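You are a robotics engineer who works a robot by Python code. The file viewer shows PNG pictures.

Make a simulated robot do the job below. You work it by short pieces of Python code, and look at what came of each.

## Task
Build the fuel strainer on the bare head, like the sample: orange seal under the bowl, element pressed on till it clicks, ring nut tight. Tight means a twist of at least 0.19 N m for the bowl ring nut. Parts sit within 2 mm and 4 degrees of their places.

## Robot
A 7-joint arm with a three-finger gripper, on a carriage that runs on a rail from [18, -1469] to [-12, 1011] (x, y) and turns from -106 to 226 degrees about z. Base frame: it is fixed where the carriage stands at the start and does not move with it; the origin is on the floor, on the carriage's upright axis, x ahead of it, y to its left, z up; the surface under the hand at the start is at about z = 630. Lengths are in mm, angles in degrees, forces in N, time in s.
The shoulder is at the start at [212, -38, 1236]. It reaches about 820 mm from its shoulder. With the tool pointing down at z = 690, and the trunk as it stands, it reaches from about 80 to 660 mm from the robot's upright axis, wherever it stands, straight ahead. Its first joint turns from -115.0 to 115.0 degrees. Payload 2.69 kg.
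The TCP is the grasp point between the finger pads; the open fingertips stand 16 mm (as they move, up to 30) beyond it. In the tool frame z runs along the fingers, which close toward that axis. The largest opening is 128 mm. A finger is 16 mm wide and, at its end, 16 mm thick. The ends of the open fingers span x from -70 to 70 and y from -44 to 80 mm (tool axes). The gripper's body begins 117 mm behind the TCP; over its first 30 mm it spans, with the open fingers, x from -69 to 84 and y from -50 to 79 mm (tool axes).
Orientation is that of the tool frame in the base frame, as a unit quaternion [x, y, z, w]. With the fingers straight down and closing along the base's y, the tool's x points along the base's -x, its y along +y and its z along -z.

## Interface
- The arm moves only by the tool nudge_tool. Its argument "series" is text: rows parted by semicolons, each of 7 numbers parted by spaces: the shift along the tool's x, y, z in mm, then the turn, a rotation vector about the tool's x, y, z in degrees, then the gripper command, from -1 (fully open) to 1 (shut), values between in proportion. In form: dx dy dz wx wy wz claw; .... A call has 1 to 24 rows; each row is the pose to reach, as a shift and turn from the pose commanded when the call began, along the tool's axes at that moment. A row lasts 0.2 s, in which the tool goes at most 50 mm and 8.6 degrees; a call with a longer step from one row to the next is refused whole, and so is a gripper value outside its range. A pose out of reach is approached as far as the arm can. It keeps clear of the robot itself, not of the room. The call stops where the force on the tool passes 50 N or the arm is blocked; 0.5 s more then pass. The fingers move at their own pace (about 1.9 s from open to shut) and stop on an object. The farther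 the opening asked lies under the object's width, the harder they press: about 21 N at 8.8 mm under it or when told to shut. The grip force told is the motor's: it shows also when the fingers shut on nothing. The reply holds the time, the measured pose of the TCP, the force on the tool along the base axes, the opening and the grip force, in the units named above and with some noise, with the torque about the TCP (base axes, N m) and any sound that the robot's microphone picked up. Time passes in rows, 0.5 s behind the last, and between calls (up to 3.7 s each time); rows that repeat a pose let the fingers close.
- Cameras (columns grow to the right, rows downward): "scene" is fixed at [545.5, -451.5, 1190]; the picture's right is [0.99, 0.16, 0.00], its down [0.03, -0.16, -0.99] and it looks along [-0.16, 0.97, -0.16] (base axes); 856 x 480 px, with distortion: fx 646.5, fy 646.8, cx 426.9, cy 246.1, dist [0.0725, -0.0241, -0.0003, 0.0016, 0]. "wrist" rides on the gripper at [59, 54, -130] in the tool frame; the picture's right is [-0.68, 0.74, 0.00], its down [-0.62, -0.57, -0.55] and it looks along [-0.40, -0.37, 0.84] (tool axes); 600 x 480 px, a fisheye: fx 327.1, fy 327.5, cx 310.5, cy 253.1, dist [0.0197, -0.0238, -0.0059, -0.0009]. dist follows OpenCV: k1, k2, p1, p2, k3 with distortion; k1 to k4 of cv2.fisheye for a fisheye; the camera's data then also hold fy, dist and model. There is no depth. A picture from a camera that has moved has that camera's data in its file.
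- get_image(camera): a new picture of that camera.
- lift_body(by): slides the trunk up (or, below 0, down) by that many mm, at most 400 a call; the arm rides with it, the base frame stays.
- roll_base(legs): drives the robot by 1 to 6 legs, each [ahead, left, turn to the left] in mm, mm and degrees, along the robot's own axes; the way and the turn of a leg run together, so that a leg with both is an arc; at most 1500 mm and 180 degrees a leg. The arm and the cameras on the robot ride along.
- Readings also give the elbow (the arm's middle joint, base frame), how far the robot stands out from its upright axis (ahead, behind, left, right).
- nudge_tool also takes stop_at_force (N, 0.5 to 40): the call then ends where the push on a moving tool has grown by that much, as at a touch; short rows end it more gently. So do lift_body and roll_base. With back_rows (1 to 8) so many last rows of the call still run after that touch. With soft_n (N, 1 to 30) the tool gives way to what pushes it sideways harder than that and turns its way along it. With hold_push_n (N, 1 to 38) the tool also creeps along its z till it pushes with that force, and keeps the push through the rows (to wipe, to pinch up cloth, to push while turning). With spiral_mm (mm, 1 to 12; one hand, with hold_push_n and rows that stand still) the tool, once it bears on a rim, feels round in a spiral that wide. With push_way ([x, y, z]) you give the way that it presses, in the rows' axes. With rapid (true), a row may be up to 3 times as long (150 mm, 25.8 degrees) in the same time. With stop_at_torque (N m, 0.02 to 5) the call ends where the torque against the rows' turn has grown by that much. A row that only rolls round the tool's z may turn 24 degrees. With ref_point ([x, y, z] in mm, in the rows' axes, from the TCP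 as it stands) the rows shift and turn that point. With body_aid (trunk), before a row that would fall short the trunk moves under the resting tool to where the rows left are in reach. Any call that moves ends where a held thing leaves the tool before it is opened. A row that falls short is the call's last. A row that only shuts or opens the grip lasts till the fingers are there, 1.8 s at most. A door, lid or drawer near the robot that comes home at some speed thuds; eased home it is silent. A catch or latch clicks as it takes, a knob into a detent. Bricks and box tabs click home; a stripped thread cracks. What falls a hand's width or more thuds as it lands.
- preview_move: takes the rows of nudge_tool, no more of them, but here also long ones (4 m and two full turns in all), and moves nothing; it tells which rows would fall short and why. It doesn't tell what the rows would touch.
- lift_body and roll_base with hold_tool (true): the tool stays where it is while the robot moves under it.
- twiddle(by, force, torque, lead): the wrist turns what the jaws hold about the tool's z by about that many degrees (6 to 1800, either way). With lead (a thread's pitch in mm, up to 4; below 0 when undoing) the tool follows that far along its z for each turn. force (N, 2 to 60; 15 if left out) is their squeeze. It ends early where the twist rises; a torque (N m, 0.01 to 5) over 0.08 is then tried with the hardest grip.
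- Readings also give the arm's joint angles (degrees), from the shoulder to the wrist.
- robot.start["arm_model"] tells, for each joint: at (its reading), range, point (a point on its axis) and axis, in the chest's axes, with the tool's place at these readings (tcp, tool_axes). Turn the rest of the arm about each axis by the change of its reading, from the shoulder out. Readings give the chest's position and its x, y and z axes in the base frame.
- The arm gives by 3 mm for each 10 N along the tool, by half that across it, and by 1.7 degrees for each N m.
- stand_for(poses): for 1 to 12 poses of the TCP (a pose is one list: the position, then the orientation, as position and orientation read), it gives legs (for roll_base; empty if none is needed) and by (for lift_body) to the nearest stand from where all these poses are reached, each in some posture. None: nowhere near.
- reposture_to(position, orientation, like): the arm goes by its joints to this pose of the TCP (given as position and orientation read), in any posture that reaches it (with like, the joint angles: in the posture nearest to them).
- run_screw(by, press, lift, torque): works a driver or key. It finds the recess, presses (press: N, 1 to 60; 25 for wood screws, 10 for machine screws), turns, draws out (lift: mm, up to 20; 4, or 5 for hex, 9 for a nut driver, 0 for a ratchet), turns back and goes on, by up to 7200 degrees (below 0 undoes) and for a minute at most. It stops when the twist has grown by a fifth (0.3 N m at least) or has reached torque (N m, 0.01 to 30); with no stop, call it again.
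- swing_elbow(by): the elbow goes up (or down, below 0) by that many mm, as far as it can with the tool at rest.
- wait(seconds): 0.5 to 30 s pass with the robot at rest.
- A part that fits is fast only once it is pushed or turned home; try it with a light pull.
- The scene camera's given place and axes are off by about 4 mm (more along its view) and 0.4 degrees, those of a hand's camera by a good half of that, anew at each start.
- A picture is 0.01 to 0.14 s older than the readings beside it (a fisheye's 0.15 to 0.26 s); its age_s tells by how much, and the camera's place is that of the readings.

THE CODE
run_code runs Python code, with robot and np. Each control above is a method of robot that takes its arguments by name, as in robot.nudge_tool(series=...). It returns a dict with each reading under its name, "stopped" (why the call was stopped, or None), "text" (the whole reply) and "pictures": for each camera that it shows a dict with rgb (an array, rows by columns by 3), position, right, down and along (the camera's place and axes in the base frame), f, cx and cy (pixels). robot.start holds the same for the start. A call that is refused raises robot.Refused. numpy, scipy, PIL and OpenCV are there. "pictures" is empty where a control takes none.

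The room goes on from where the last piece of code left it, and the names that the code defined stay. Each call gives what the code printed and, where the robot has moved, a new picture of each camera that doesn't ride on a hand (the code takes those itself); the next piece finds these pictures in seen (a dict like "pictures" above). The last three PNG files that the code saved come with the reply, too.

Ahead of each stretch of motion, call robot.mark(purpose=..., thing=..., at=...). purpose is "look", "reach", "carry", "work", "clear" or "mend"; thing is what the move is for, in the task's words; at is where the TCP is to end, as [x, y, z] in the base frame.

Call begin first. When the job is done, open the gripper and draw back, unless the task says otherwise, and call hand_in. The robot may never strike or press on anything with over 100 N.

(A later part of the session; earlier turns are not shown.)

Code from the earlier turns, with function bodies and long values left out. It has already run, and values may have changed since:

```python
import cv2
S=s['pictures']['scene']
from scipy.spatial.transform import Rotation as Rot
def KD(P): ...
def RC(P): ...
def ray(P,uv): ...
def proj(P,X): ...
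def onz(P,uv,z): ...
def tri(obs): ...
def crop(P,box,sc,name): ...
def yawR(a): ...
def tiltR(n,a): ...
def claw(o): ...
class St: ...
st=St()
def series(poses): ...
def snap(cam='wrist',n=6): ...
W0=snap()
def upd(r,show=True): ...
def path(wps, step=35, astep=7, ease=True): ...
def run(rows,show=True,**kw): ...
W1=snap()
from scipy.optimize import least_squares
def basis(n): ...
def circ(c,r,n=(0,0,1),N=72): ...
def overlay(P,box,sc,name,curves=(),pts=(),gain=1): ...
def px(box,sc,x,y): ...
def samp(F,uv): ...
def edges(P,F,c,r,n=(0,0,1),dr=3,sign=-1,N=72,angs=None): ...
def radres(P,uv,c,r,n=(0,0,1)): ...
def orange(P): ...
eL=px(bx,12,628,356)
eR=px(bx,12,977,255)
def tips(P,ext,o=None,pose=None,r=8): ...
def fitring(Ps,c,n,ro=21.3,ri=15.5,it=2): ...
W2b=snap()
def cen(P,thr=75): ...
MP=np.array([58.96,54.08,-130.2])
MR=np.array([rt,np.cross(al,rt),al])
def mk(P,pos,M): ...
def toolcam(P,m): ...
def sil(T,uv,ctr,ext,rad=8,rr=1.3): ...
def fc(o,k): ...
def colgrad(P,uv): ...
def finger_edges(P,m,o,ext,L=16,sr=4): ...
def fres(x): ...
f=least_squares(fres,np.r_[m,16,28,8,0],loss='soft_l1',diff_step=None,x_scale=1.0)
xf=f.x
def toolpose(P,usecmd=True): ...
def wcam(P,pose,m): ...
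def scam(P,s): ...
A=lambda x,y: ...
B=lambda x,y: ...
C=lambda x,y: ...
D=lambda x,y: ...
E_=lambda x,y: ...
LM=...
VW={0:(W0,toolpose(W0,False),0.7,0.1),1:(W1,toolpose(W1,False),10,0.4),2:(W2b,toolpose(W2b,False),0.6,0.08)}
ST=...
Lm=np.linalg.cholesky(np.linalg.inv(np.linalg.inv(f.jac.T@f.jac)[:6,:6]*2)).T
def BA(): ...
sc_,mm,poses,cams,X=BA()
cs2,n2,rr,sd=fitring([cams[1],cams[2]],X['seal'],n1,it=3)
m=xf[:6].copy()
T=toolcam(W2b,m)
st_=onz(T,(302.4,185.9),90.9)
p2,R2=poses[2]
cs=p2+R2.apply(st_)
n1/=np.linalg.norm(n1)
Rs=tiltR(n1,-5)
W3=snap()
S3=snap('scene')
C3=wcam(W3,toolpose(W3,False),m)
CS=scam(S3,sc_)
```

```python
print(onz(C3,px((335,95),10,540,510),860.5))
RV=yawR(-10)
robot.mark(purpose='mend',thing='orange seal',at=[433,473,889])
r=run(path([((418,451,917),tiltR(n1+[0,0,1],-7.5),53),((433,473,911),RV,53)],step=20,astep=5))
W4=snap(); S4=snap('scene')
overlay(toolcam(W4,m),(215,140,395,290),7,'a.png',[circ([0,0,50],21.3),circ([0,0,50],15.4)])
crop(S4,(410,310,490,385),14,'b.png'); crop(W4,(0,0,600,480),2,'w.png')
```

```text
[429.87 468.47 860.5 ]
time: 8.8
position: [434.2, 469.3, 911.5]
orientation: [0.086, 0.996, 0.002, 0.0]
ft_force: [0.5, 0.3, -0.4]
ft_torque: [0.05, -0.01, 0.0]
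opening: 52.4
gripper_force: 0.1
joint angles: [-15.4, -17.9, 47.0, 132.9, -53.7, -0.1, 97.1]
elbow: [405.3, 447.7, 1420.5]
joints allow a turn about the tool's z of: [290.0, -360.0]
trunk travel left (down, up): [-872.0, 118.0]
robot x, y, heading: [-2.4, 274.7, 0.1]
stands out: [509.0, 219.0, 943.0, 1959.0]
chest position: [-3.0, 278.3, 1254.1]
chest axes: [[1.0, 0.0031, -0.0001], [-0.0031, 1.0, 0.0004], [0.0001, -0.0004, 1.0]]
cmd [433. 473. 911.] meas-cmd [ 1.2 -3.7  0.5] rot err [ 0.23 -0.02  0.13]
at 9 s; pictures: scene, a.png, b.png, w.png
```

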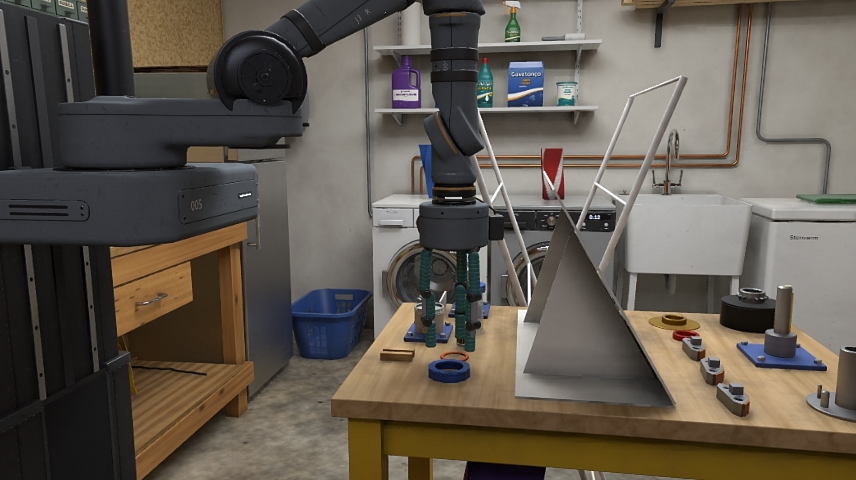

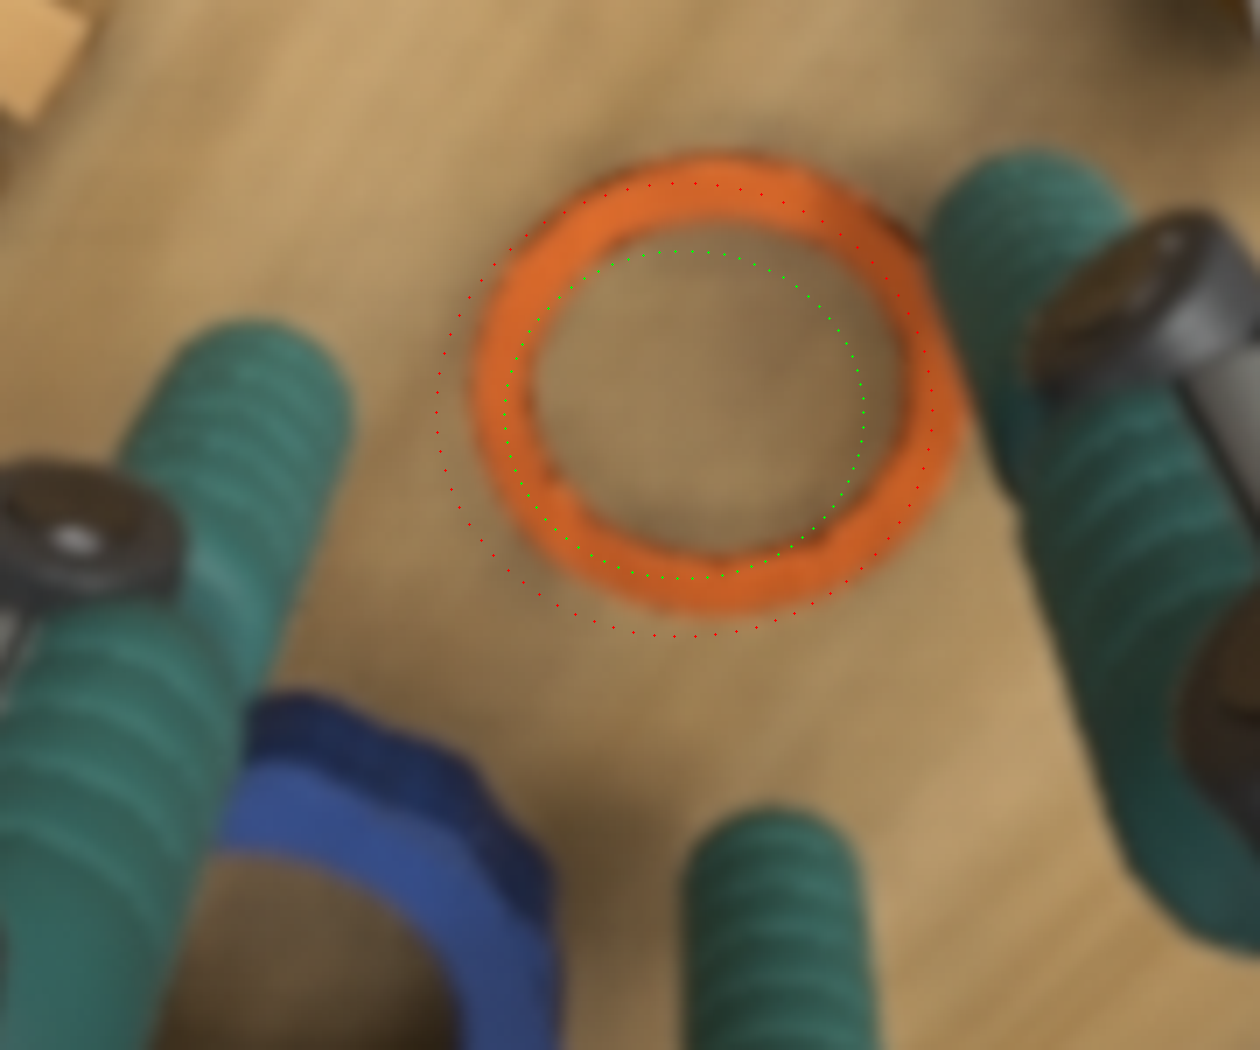

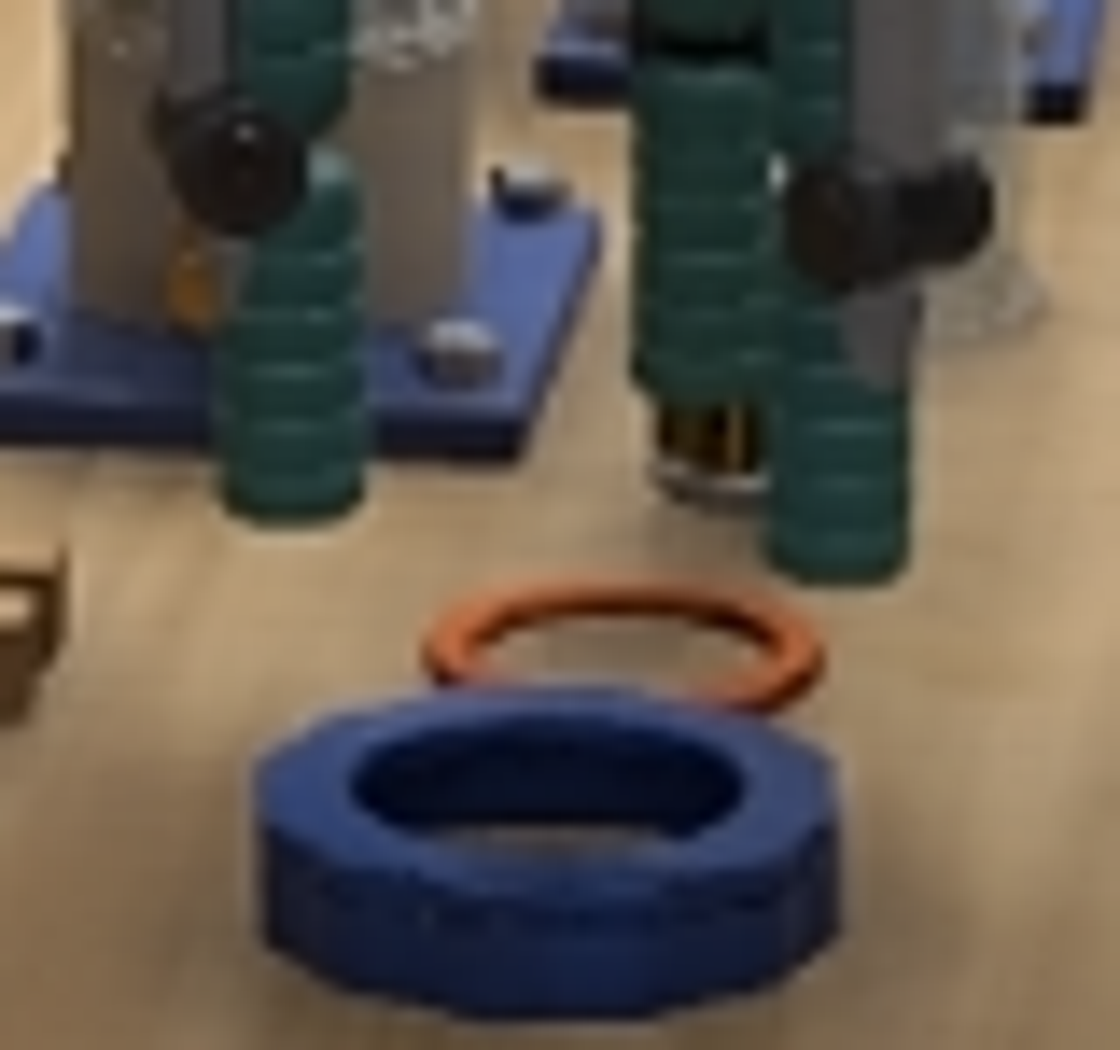

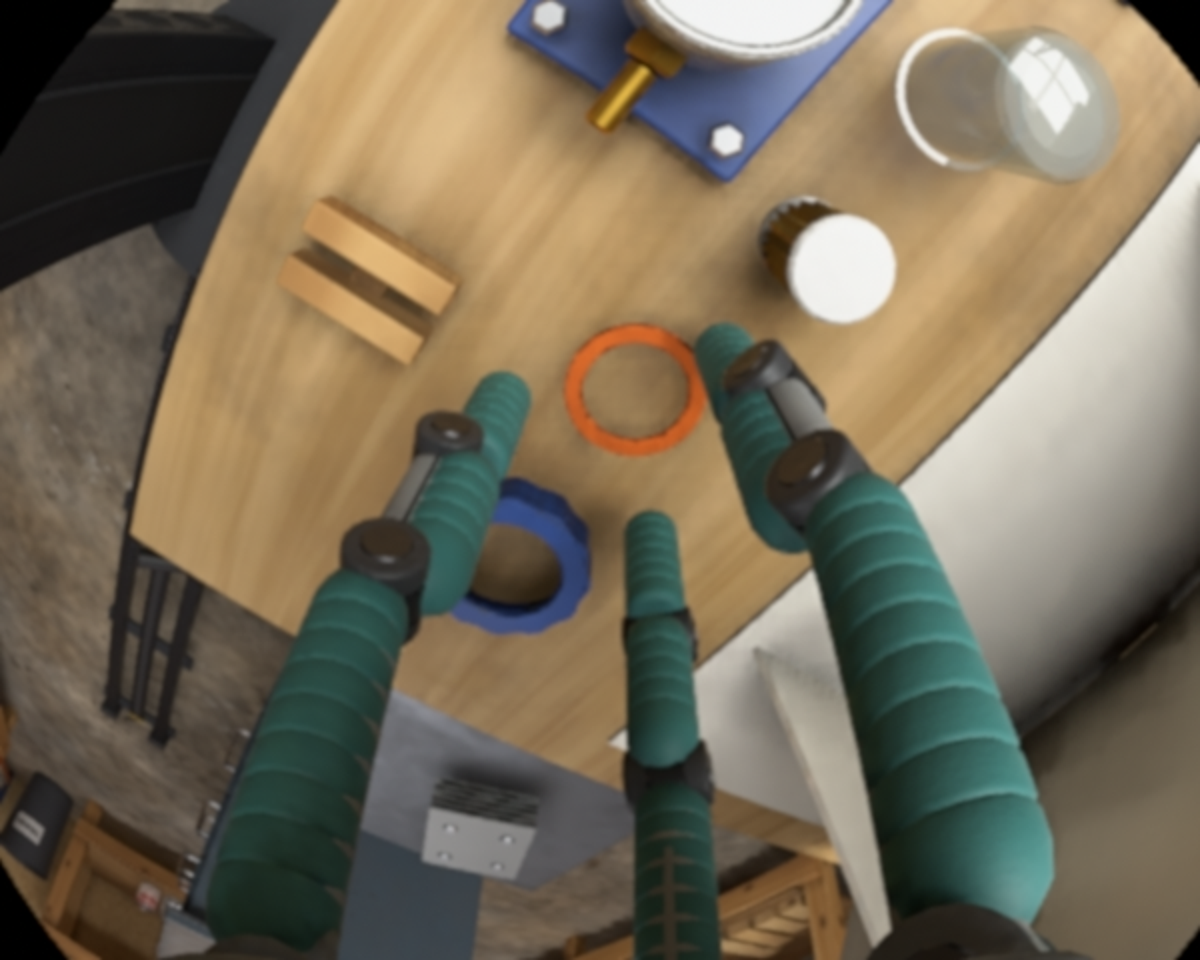

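```python
W4=snap(); S4=snap('scene')
def white(P,uv,R=14,thr=None):
    x,y=int(uv[0]),int(uv[1]); x0,y0=max(x-R,0),max(y-R,0); F=P['rgb'][y0:y+R+1,x0:x+R+1].astype(np.float32).min(2)
    F=cv2.resize(F,None,fx=6,fy=6,interpolation=cv2.INTER_CUBIC); top=F[(y-y0)*6+3,(x-x0)*6+3]
    n,l,s,cc=cv2.connectedComponentsWithStats((F>(thr or top*0.76)).astype(np.uint8)); k=l[(y-y0)*6+3,(x-x0)*6+3]
    return (cc[k]+0.5)/6-0.5+[x0,y0]
LM['boltFR'].update({1:white(W1,(413,81)),2:white(W2b,(439,54)),3:white(W3,(488,38)),4:white(W4,(363,70))})
LM['boltFL'].update({1:white(W1,(366,42)),4:white(W4,(274,8))})
LM['elem'].update({2:white(W2b,(476,118),30),3:white(W3,(530,120),35),4:white(W4,(421,134),40)})
LM['plateFR'].update({3:px((380,0),6,592,322),4:np.array([363.2,90.5])})
LM['r1'].update({3:np.array([207.7,70.5]),4:np.array([138.8,141.2])}); LM['r1'].pop(1,None)
LM['r2'].update({3:np.array([291,121.5]),4:np.array([204.3,182.3])})
LM['r3'].update({3:np.array([230,39.5]),4:np.array([150.5,115])})
LM['r4'].update({3:np.array([314.5,97.3]),4:np.array([219,158.3])})
LM['nut'].update({3:px((215,140),7,714,558)})
LM['standFL'].update({4:np.array([304.7,371])})
print(LM['elem'],LM['boltFR'])
VW[3]=(W3,toolpose(W3,False),0.8,0.1); VW[4]=(W4,toolpose(W4,False),0.8,0.1)
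ST+=[(3,52.7,29.4,2,px((395,315),14,240,572)),(3,52.7,29.4,0,px((395,315),14,640,436)),(3,52.7,29.4,1,px((395,315),14,785,418)),
(4,52.7,29.4,2,px((410,310),14,292,503)),(4,52.7,29.4,1,px((410,310),14,839,563))]
sc_,mm,poses,cams,X=BA()
for mt in (m,mm):
    T=toolcam(W4,mt); 
    for z in (46,48,50):
        c=onz(T,(317.3,194.3),z); o=[]
        for r0,sg in ((21.3,-1),(15.5,1)):
            e,sx=edges(T,orange(T),c,r0,sign=sg,dr=1.5)
            g=least_squares(lambda x:radres(T,e,[x[0],x[1],z],x[2]),[c[0],c[1],r0],loss='soft_l1',f_scale=0.2); o.append(g.x)
        print(z,o)
print(tri([(cams['S'],px((410,310),14,625,657)),(cams[4],(317.3,195.5))]))
```

```text
{'S': array([464.36, 320.45]), 1: array([444.92, 115.75]), 2: array([476.33, 118.12]), 3: array([531.11, 120.46]), 4: array([421.39, 134.12])} {'S': array([442.73, 333.18]), 1: array([412.74,  80.63]), 2: array([439.85,  54.55]), 3: array([489.  ,  38.67]), 4: array([363.29,  69.74])}
scene [-0.46  3.69 -1.59 -0.4   0.13  0.02] mount [ 0.12 -0.7  -0.75 -0.03  0.08  0.3 ]
0 [-0.03  0.11  0.14 -0.02  0.01  0.02] [ 584.5    44.07 1165.59] cmd [ 583.9   43.7 1164.6]
1 [  2.15 -12.89  -3.7    0.27  -0.15  -0.13] [ 377.51  439.64 1036.32] cmd [ 375.6  452.6 1040.2]
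2 [-0.62 -0.63  0.93  0.57  0.09 -0.04] [388.4  448.04 957.12] cmd [388.42 449.73 954.83]
3 [ 2.58 -0.11 -0.26 -0.11 -0.07 -0.03] [404.56 426.36 917.63] cmd [402.32 428.22 918.  ]
4 [ 0.04  1.88 -2.1  -0.02 -0.04  0.08] [433.62 472.04 909.79] cmd [433. 473. 911.]
spigot [379.47 580.3  911.82] {'S': [-0.2, 0.9], 1: [-0.5, 0.0], 2: [0.3, 0.1]}
boltFR [406.86 548.12 872.5 ] {'S': [-0.3, 0.1], 1: [-0.0, -0.2], 2: [0.8, -0.0], 3: [-0.1, -0.1], 4: [-0.1, 0.3]}
boltFL [352.92 547.67 872.41] {'S': [0.1, -0.1], 1: [-0.1, -0.4], 4: [0.1, 0.2]}
boltBR [406.65 614.11 872.06] {'S': [0.1, -0.0], 1: [-0.0, -0.0]}
plateFR [414.49 540.2  866.38] {'S': [-0.7, 0.2], 1: [0.4, 0.4], 2: [0.6, -0.1], 3: [-0.2, 0.2], 4: [-0.2, -0.2]}
elem [442.61 541.68 896.37] {'S': [-0.2, 0.6], 1: [0.1, 0.5], 2: [0.5, 0.3], 3: [0.1, -0.3], 4: [-0.3, 0.0]}
r1 [328.14 447.38 870.16] {'S': [0.7, 0.2], 2: [-1.1, 0.8], 3: [0.4, -0.4], 4: [-0.2, -0.1]}
r2 [375.12 448.33 870.87] {'S': [0.0, -0.8], 2: [-0.1, -1.1], 3: [-0.2, 0.3], 4: [0.6, 0.0]}
r3 [327.65 464.94 870.3 ] {'S': [0.1, 0.1], 2: [-0.8, 0.1], 3: [0.4, -0.0], 4: [-0.1, -0.1]}
r4 [374.78 465.41 870.43] {'S': [0.1, -0.2], 2: [-0.1, 0.0], 3: [-0.1, 0.2], 4: [0.3, -0.3]}
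seal [416.87 417.45 874.68] {'S': [0.3, -0.1], 1: [0.3, 0.0], 2: [-0.4, -0.1]}
nut [435.32 403.78 871.94] {'S': [-0.3, 0.3], 1: [0.2, -0.1], 2: [-0.5, -0.2], 3: [0.3, 0.5]}
standFL [528.28 338.79 862.45] {'S': [-0.3, 0.1], 1: [-0.4, -0.0], 4: [0.7, 0.1]}
standFR [720.67 345.26 861.13] {'S': [0.1, -0.0], 0: [-0.1, -0.1]}
[-0.04 -0.1  -0.14 -0.02  0.08  0.18 -0.26 -0.76 -0.41 -0.98 -0.19 -0.89
  0.25  0.04  0.76 -0.22  0.82  0.04  0.18  0.33 -0.02  0.28]
46 [array([ 0.82,  4.98, 20.92]), array([ 1.04,  4.93, 15.47])]
48 [array([ 0.15,  4.38, 21.13]), array([ 0.39,  4.38, 15.64])]
50 [array([-0.49,  3.8 , 21.34]), array([-0.28,  3.83, 15.82])]
46 [array([ 0.7 ,  4.84, 20.97]), array([ 0.91,  4.82, 15.52])]
48 [array([ 0.04,  4.26, 21.19]), array([ 0.26,  4.27, 15.69])]
50 [array([-0.6 ,  3.68, 21.39]), array([-0.4 ,  3.73, 15.87])]
(array([434.59, 476.07, 860.16]), [array([-0.1,  0. ]), array([0.2, 0.1])])
at 9 s; pictures: none, as the robot has not moved
```

```python
m=mm.copy()
robot.mark(purpose='reach',thing='orange seal',at=[434,476,889])
x,y=433.4,476.3
rows=[((433.2,474.8,906),RV,53),((x,y,901),RV,53),((x,y,896),RV,53),((x,y,892.5),RV,53)]+[((x,y,z),RV,53) for z in np.arange(890.8,884,-0.7)]
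r=run(rows,stop_at_force=2.5)
W5=snap(); S5=snap('scene')
overlay(toolcam(W5,m),(215,140,395,290),7,'a.png',[circ([0,0,27],21.3),circ([0,0,27],15.7)])
crop(S5,(410,310,490,385),14,'b.png')
```

```text
time: 11.2
position: [433.0, 473.3, 889.6]
orientation: [0.087, 0.996, 0.001, 0.0]
ft_force: [0.3, 0.6, 0.7]
ft_torque: [0.01, 0.01, -0.02]
opening: 52.4
gripper_force: 0.1
joint angles: [-5.6, -33.4, 52.1, 127.8, -50.3, 0.0, 99.4]
elbow: [405.0, 450.3, 1403.8]
joints allow a turn about the tool's z of: [290.0, -360.0]
trunk travel left (down, up): [-871.0, 119.0]
robot x, y, heading: [-2.4, 274.7, 0.1]
stands out: [509.0, 219.0, 943.0, 1959.0]
chest position: [-3.3, 278.7, 1254.0]
chest axes: [[1.0, 0.0031, 0.0001], [-0.0031, 1.0, 0.0], [-0.0001, 0.0, 1.0]]
stopped in row 9: the force on the tool changed by as much as was asked; the commanded pose now lies on the row's line, as far along as the tool got
cmd [433.  473.3 889.6] meas-cmd [0. 0. 0.] rot err [0. 0. 0.]
at 11 s; pictures: scene, a.png, b.png
```

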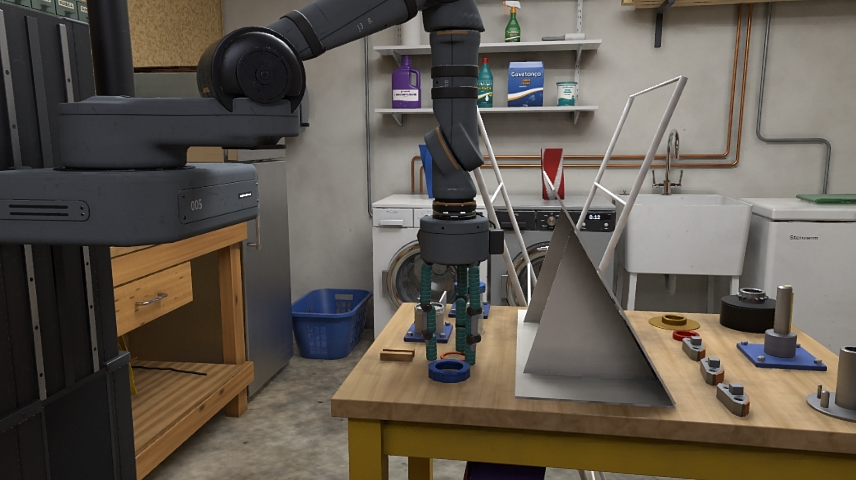

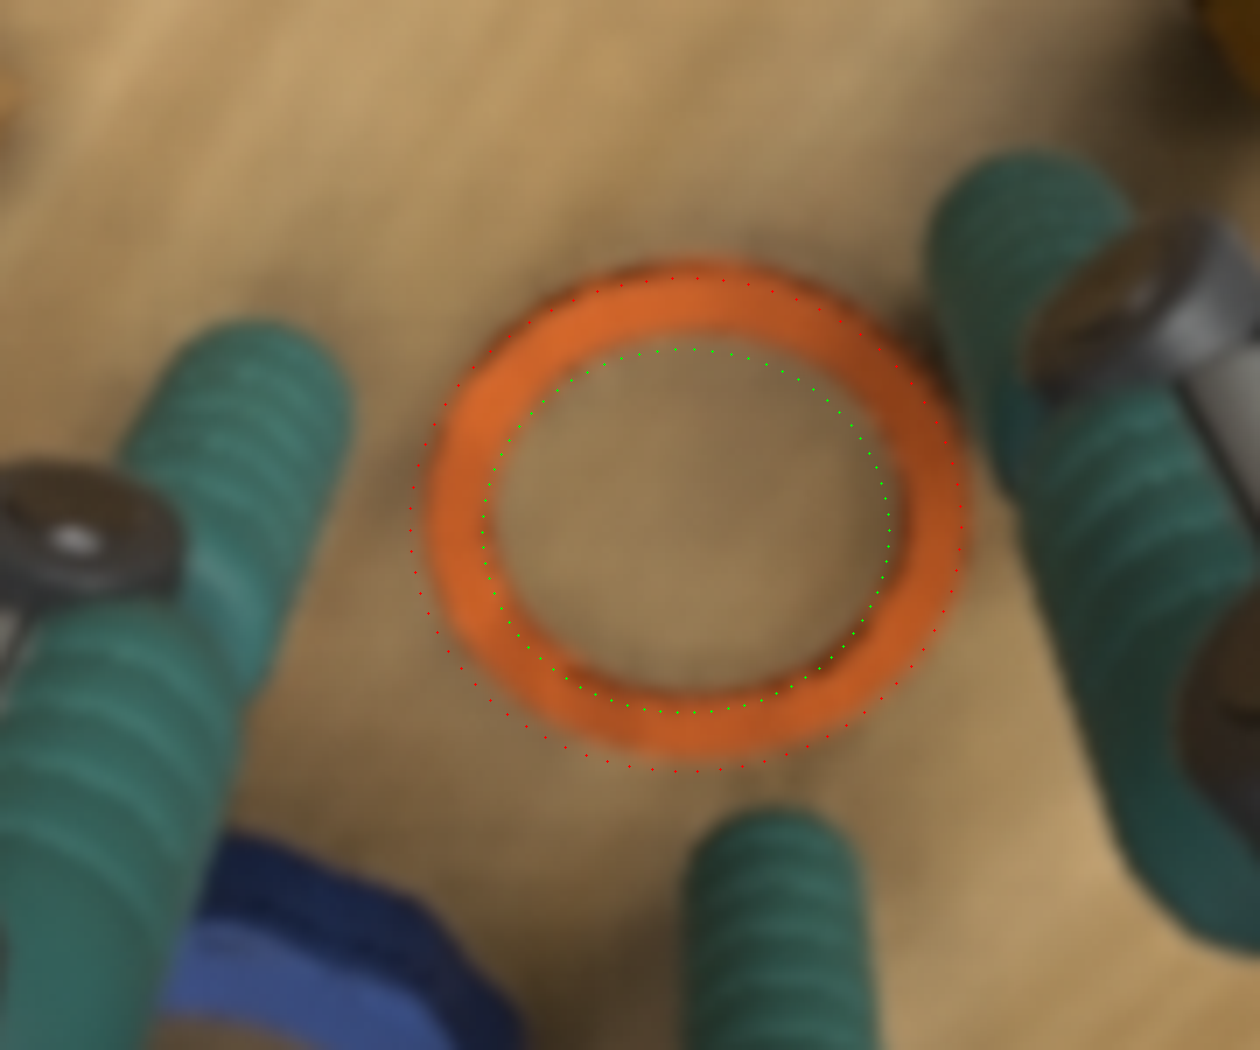

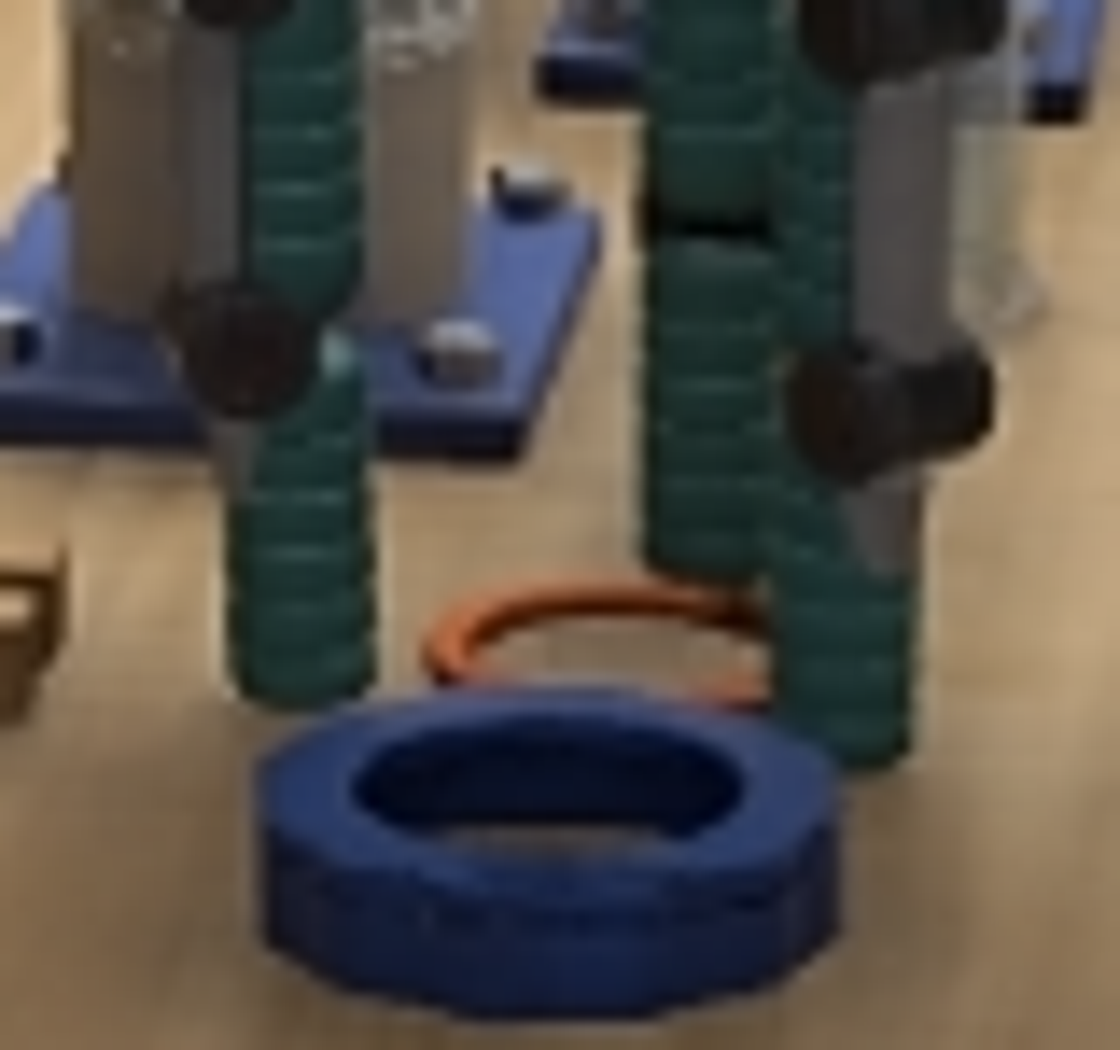

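```python
def run(rows,show=True,**kw):
    p0=st.p.copy()
    r=robot.nudge_tool(series=series(rows),**kw); upd(r,False)
    if show: print('\n'.join(l for l in r['text'].split('\n') if not l.startswith(('elbow','trunk','robot x','stands','chest'))))
    st.o=rows[-1][2]
    if r['stopped'] or 'hold_push_n' in kw or 'soft_n' in kw:
        st.p=np.array(rows[-1][0],float); st.p[2]=st.mp[2]; st.R=rows[-1][1]
        if np.linalg.norm(st.p-st.mp)>3 or (st.mR*st.R.inv()).magnitude()>0.02: st.p=st.mp.copy(); st.R=st.mR; print('cmd reset to measured')
    else: st.p=np.array(rows[-1][0],float); st.R=rows[-1][1]
    print('cmd',st.p,'meas-cmd',st.mp-st.p,'rot err',(st.mR*st.R.inv()).as_rotvec(degrees=True))
    return r
print(toolpose(W5,False)[0])
st.p=np.array([433.5,473.8,889.5]); st.R=Rot.from_rotvec([0.15,0,0],degrees=True)*RV
robot.mark(purpose='reach',thing='orange seal',at=list(st.p))
r=run([(st.p,st.R,38)])
W6=snap(); S6=snap('scene')
overlay(toolcam(W6,m),(215,140,395,290),7,'a.png',[circ([0,0,28],21.3),circ([0,0,28],15.7)])
```

```text
[433.31 474.14 890.34]
time: 11.8
position: [434.2, 473.3, 889.7]
orientation: [0.088, 0.996, 0.0, 0.0]
ft_force: [-0.3, -0.3, 0.9]
mean force: [0.34, -0.22, 1.12]
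ft_torque: [0.0, -0.02, -0.02]
opening: 40.9
gripper_force: 6.7
joint angles: [-5.9, -32.7, 52.1, 127.9, -50.5, 0.0, 99.2]
joints allow a turn about the tool's z of: [290.0, -360.0]
cmd [433.5 473.8 889.5] meas-cmd [ 0.7 -0.5  0.2] rot err [-0.15  0.   -0.1 ]
at 12 s; pictures: scene, a.png
```

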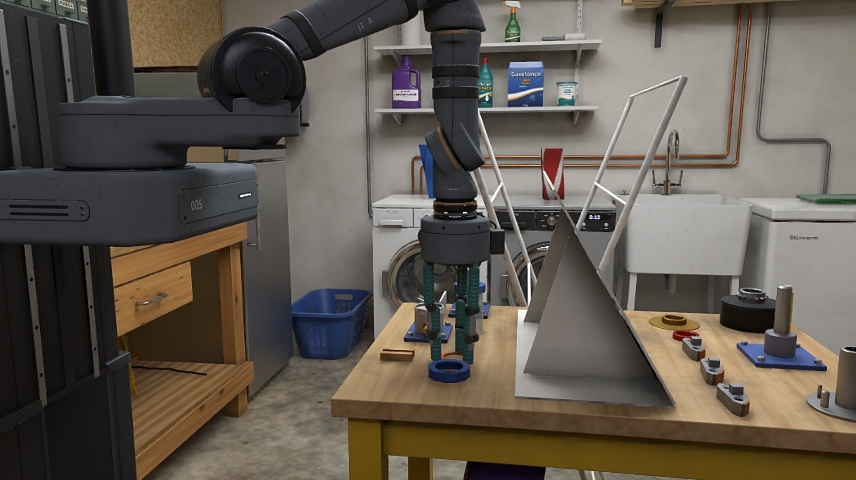

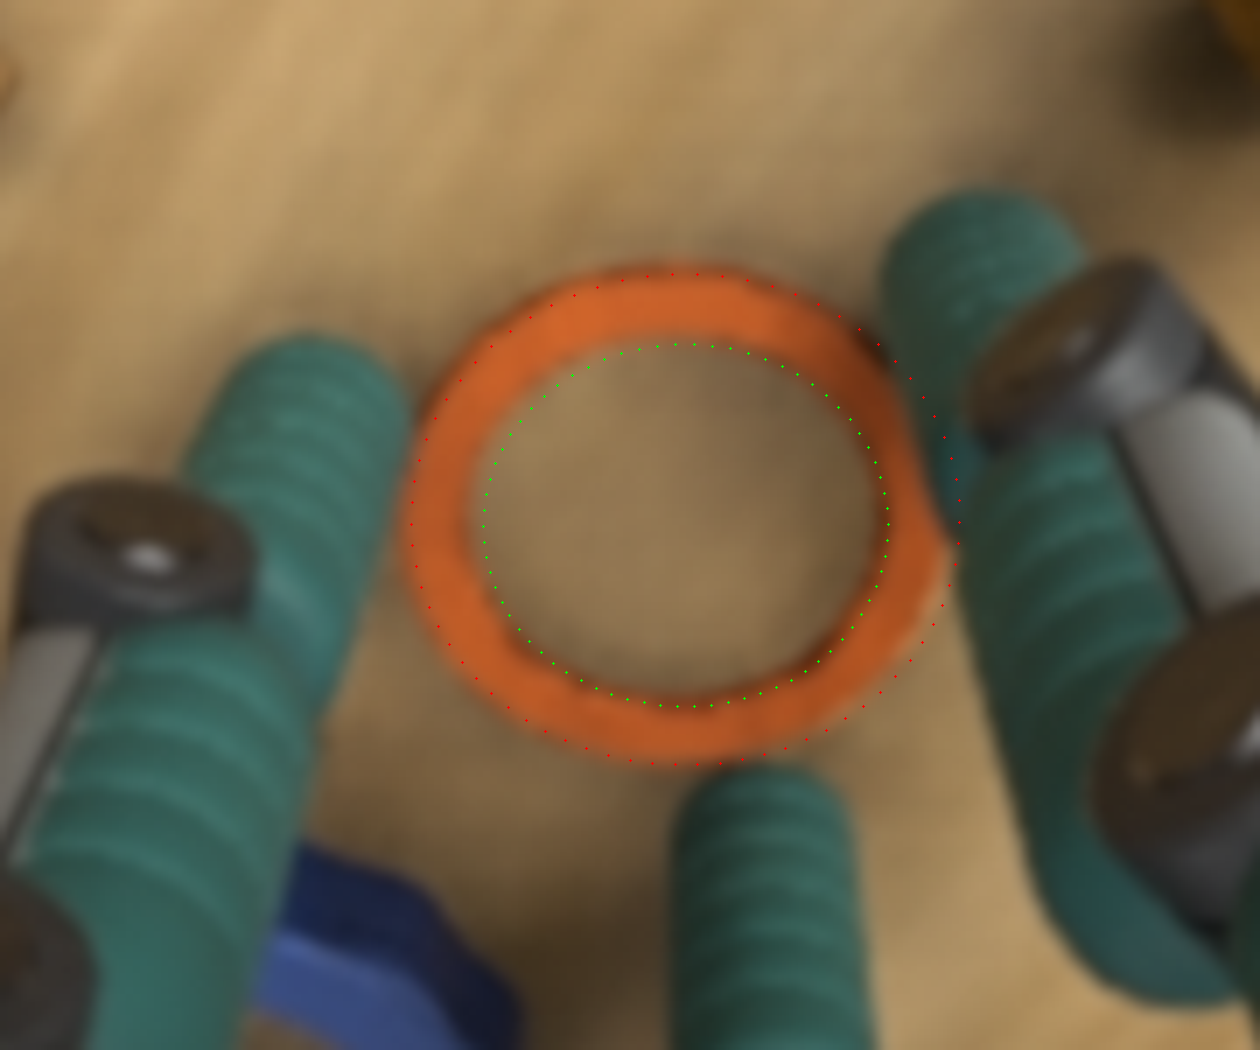

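```python
from scipy.interpolate import PchipInterpolator
def arc(wps,N,R=None,o=None,hold=1):
    P=np.array([st.p]+[np.array(p,float) for p in wps]); s=np.r_[0,np.cumsum(np.linalg.norm(np.diff(P,axis=0),axis=1))]
    fI=PchipInterpolator(s/s[-1],P); R=st.R if R is None else R; o=st.o if o is None else o; rows=[]
    for k in range(1,N+1):
        u=k/N; u=0.15*u+0.85*(3*u*u-2*u**3)
        rows.append((fI(u),st.R*Rot.from_rotvec((st.R.inv()*R).as_rotvec()*u),o(u) if callable(o) else o))
    return rows+[rows[-1]]*hold
robot.mark(purpose='carry',thing='orange seal',at=[379.5,580,950])
r=run(arc([(433,475,912),(422,497,950),(398,542,961),(379.5,580,950)],10,R=RV))
W7=snap(); S7=snap('scene')
overlay(toolcam(W7,m),(235,150,385,275),8,'a.png',[circ([0,0,28],21.3),circ([0,0,28],15.7)])
crop(S7,(395,265,475,345),14,'b.png'); crop(W7,(0,0,600,480),2,'w.png')
```

```text
time: 14.6
position: [407.0, 523.3, 959.7]
orientation: [0.089, 0.996, 0.0, 0.001]
ft_force: [-0.3, 0.0, 0.0]
ft_torque: [0.04, -0.02, 0.01]
opening: 40.9
gripper_force: 6.5
joint angles: [-17.4, -27.0, 37.5, 131.2, -3.6, 13.2, 51.8]
joints allow a turn about the tool's z of: [130.0, -230.0]
stopped in row 6: the held thing left the tool; the commanded pose is now the measured one
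cmd reset to measured
cmd [407.  523.3 959.7] meas-cmd [0. 0. 0.] rot err [0. 0. 0.]
at 15 s; pictures: scene, a.png, b.png, w.png
```

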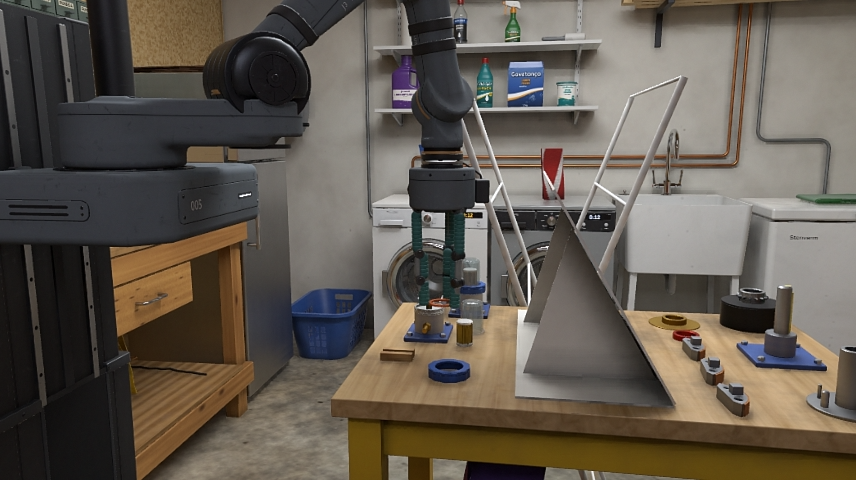

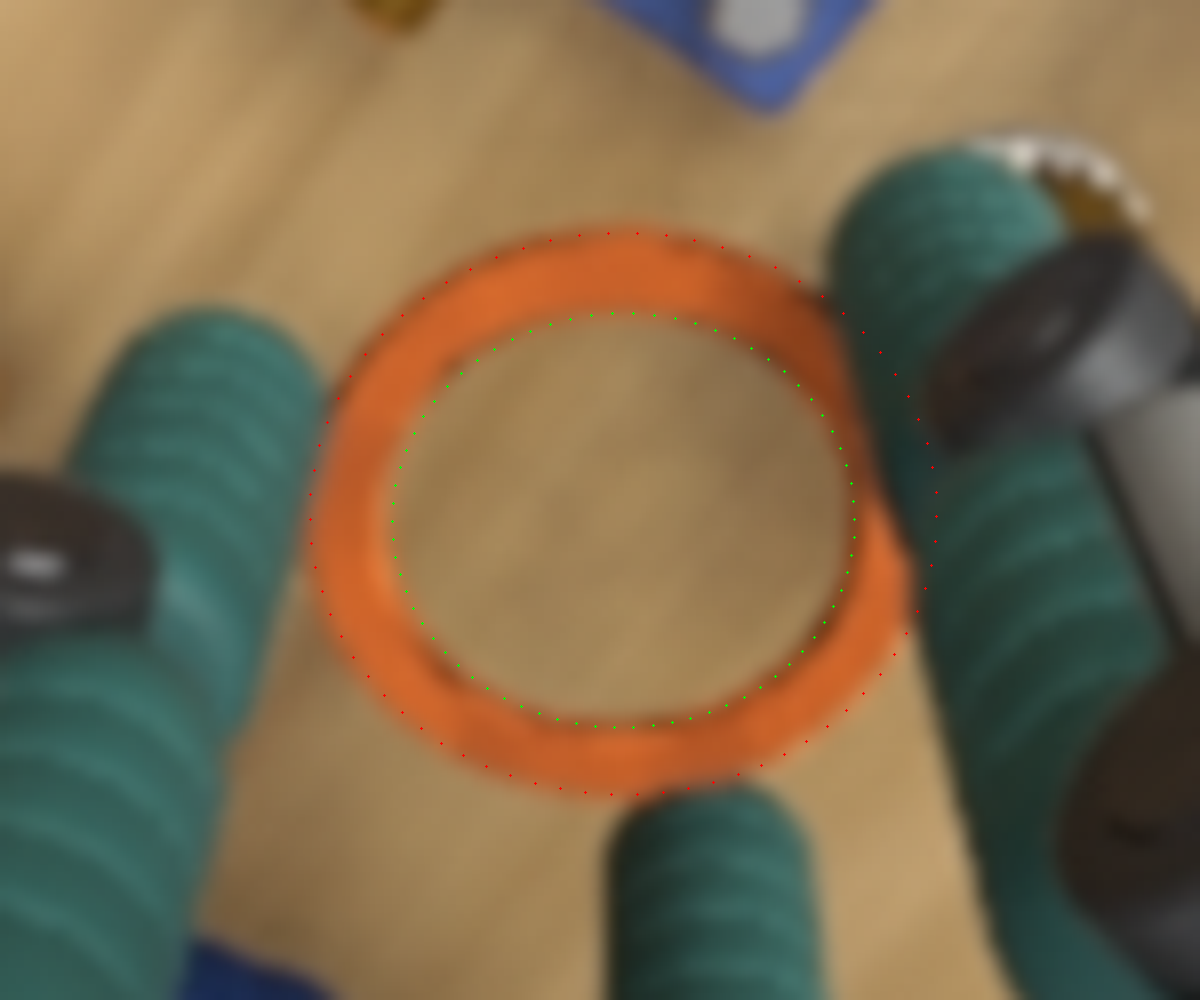

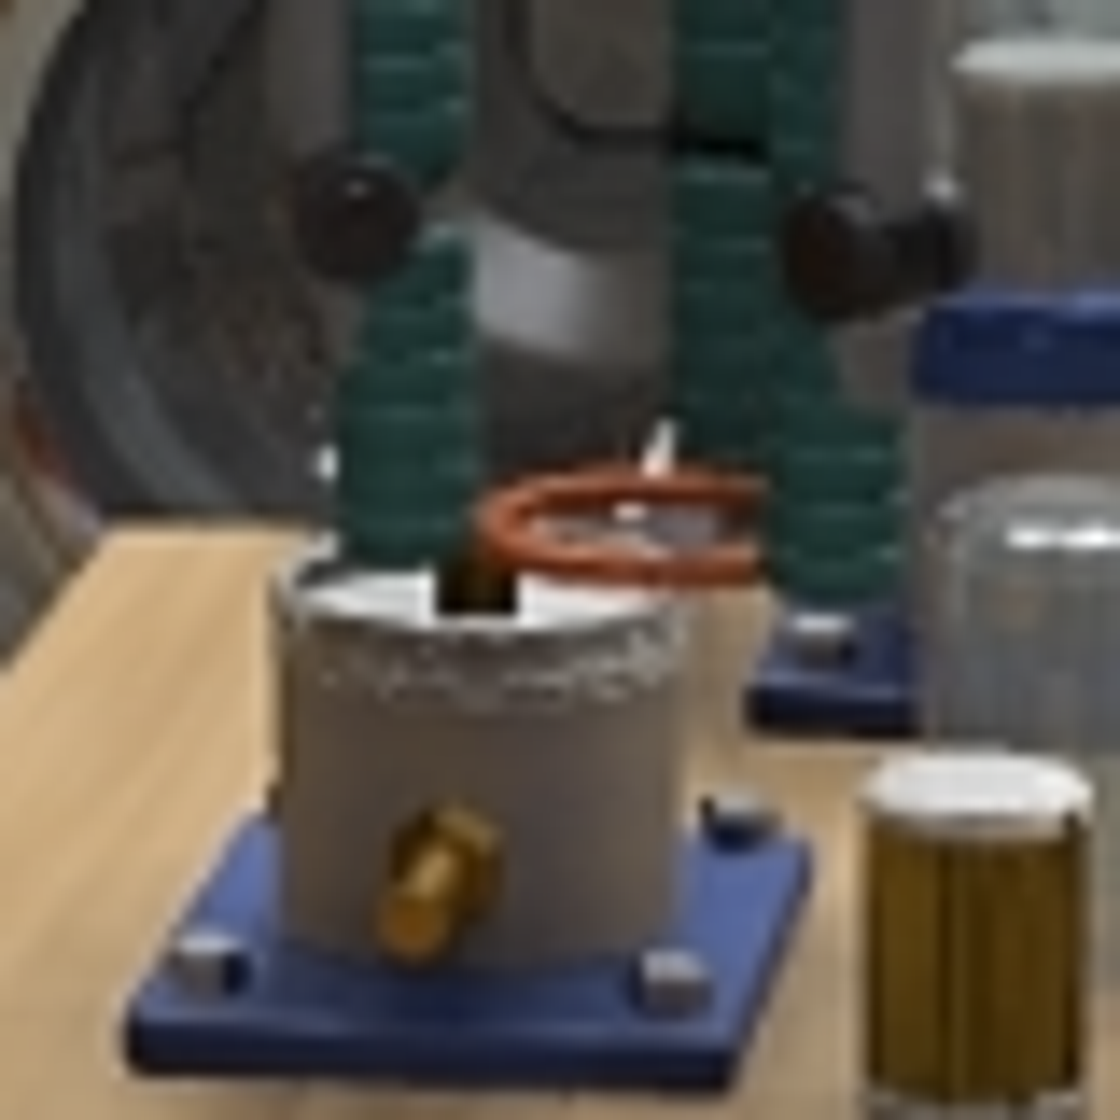

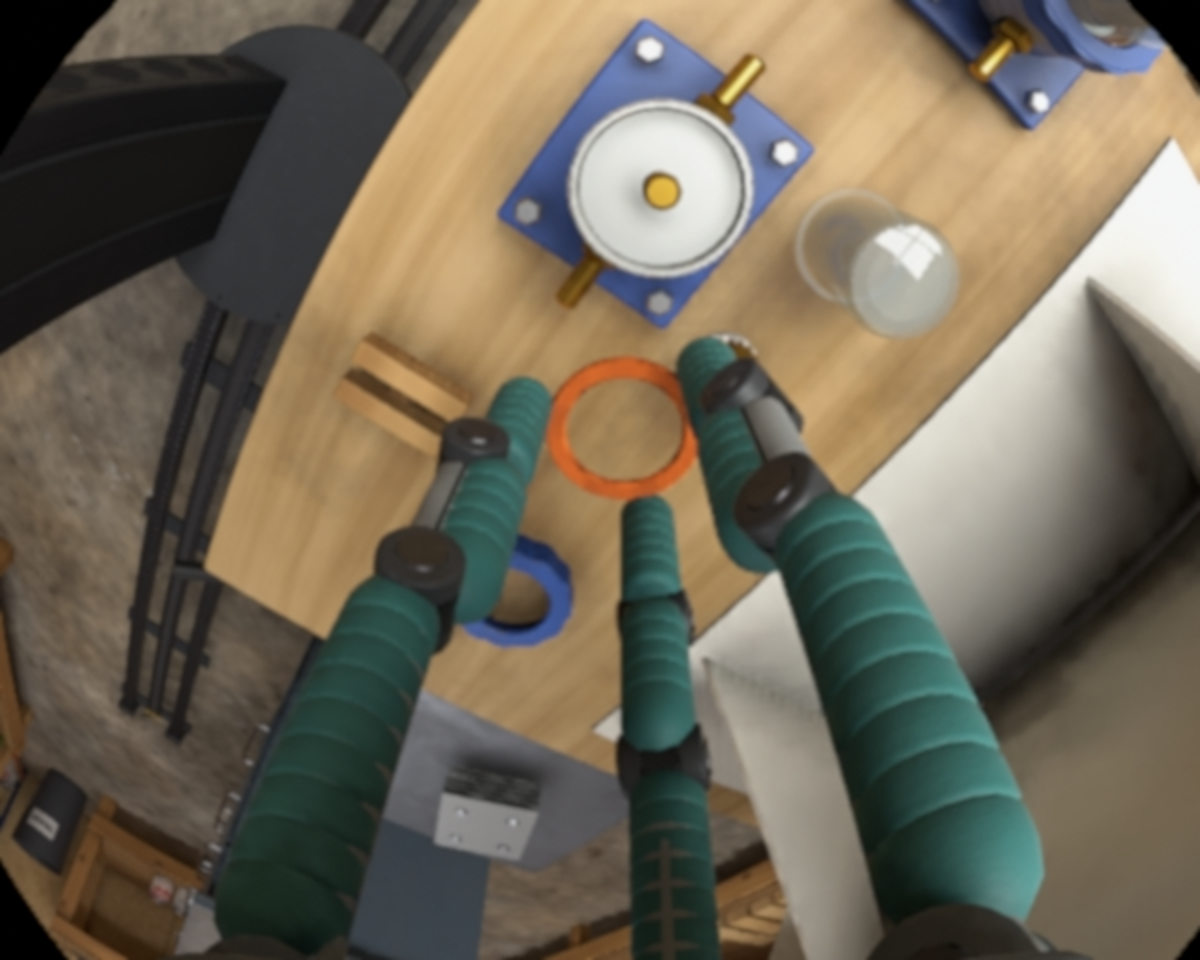

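```python
W7=snap(n=10); S7=snap('scene')
LM['boltFR'][7]=white(W7,(329,151)); LM['boltFL'][7]=white(W7,(263,106)); LM['boltBR'][7]=white(W7,(392,76))
def lum(P): return P['rgb'].astype(float).mean(2)
Fy=W7['rgb'][80:112,315:347].astype(float); Fy=np.clip(Fy[...,0]-Fy[...,2]-90,0,None); yy,xx=np.mgrid[80:112,315:347]; sp=np.array([(Fy*xx).sum(),(Fy*yy).sum()])/Fy.sum(); print(sp)
LM['spigot'][7]=sp; LM['plateFR'][7]=np.array([330.8,164.5]); LM['standFL'][7]=np.array([296.5,365.5])
VW[7]=(W7,toolpose(W7,False),0.6,0.08)
for k,Wk in ((5,W5),(6,W6)):
    Ck=wcam(Wk,toolpose(Wk,False),m); VW[k]=(Wk,toolpose(Wk,False),0.5,0.08)
    LM['boltFR'][k]=white(Wk,proj(Ck,X['boltFR'])); LM['elem'][k]=white(Wk,proj(Ck,X['elem']),45)
sc_,mm,poses,cams,X=BA()
hc=X['spigot'].copy()
overlay(cams[7],(275,40,385,150),10,'a.png',[circ([*hc[:2],907],24),circ([*hc[:2],907],22)])
overlay(cams['S'],(405,295,455,325),24,'b.png',[circ([*hc[:2],907],24),circ([*hc[:2],907],22),circ([*hc[:2],902],22)])
C7=cams[7]; rs=np.arange(18,26,0.25)
print([(float(r_),round(float(samp(lum(C7),proj(C7,circ([*hc[:2],907],r_))).mean()))) for r_ in rs])
```

```text
[330.8   95.33]
scene [-0.12  3.55 -2.09 -0.33  0.15  0.08] mount [ 0.22 -1.06 -0.72 -0.14  0.05  0.27]
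0 [-0.21  0.11  0.27 -0.01  0.03  0.05] [ 584.32   44.07 1165.72] cmd [ 583.9   43.7 1164.6]
1 [  1.52 -13.66  -2.44   0.37  -0.05  -0.04] [ 376.88  438.87 1037.59] cmd [ 375.6  452.6 1040.2]
2 [-1.34 -0.73  1.88  0.51  0.09 -0.04] [387.68 447.94 958.08] cmd [388.42 449.73 954.83]
3 [ 1.94 -0.25  0.54 -0.09 -0.07 -0.03] [403.91 426.21 918.43] cmd [402.32 428.22 918.  ]
4 [-0.7   1.73 -1.09  0.   -0.02  0.12] [432.88 471.9  910.79] cmd [433. 473. 911.]
7 [ 0.97  0.13 -0.26  0.   -0.02 -0.01] [408.31 524.93 959.65] cmd [407.  523.3 959.7]
5 [ 0.11  0.27 -0.15 -0.01 -0.   -0.  ] [433.41 474.41 890.2 ] cmd [433.  473.3 889.6]
6 [-0.06 -0.29 -0.11 -0.   -0.    0.  ] [434.72 473.22 890.29] cmd [433.5 473.8 889.5]
spigot [378.7  580.26 912.64] {'S': [-0.2, 1.0], 1: [-0.3, 0.1], 2: [0.5, -0.0], 7: [-0.0, 0.1]}
boltFR [405.94 548.   873.61] {'S': [-0.4, 0.0], 1: [-0.1, -0.1], 2: [0.8, -0.1], 3: [-0.0, -0.2], 4: [-0.2, 0.2], 7: [-0.1, 0.0], 5: [0.1, 0.1], 6: [0.0, 0.1]}
boltFL [351.99 547.45 873.39] {'S': [0.0, -0.1], 1: [-0.1, -0.4], 4: [-0.1, 0.1], 7: [0.4, 0.1]}
boltBR [405.62 614.46 872.92] {'S': [0.1, 0.0], 1: [-0.0, -0.2], 7: [0.0, 0.1]}
plateFR [413.72 540.04 867.41] {'S': [-0.7, 0.2], 1: [0.4, 0.5], 2: [0.6, 0.0], 3: [-0.2, 0.3], 4: [-0.1, -0.1], 7: [-0.1, -0.5]}
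elem [441.96 541.55 897.26] {'S': [-0.1, 0.6], 1: [0.1, 0.6], 2: [0.5, 0.4], 3: [0.1, -0.2], 4: [-0.1, 0.1], 5: [-0.1, -0.2], 6: [-0.1, -0.0]}
r1 [327.49 447.22 871.07] {'S': [0.7, 0.1], 2: [-1.0, 0.8], 3: [0.4, -0.3], 4: [-0.1, -0.1]}
r2 [374.43 448.21 871.76] {'S': [0.1, -0.8], 2: [-0.1, -1.1], 3: [-0.2, 0.3], 4: [0.6, 0.0]}
r3 [326.97 464.76 871.24] {'S': [0.1, 0.1], 2: [-0.8, 0.1], 3: [0.4, -0.0], 4: [-0.1, -0.2]}
r4 [374.07 465.28 871.36] {'S': [0.1, -0.2], 2: [-0.2, -0.0], 3: [-0.1, 0.2], 4: [0.3, -0.3]}
seal [416.23 417.3  875.52] {'S': [0.3, -0.1], 1: [0.3, 0.0], 2: [-0.4, -0.1]}
nut [434.7  403.69 872.75] {'S': [-0.2, 0.3], 1: [0.2, -0.2], 2: [-0.5, -0.2], 3: [0.3, 0.7]}
standFL [527.63 338.89 863.11] {'S': [-0.3, 0.1], 1: [-0.5, -0.0], 4: [0.7, 0.1], 7: [0.0, 0.1]}
standFR [720.2 346.2 861.5] {'S': [0.2, -0.1], 0: [-0.1, -0.2]}
[-0.05 -0.13 -0.09  0.11  0.06  0.14 -0.3  -0.87 -0.41 -1.   -0.23 -1.02
  0.26  0.06  0.8  -0.17  0.83  0.05  0.16  0.26 -0.04  0.2 ]
[(18.0, 223), (18.25, 222), (18.5, 221), (18.75, 219), (19.0, 218), (19.25, 217), (19.5, 215), (19.75, 214), (20.0, 213), (20.25, 211), (20.5, 209), (20.75, 206), (21.0, 201), (21.25, 194), (21.5, 184), (21.75, 173), (22.0, 162), (22.25, 155), (22.5, 154), (22.75, 162), (23.0, 175), (23.25, 189), (23.5, 201), (23.75, 208), (24.0, 208), (24.25, 203), (24.5, 192), (24.75, 178), (25.0, 162), (25.25, 145), (25.5, 130), (25.75, 118)]
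at 15 s; pictures: a.png, b.png
```

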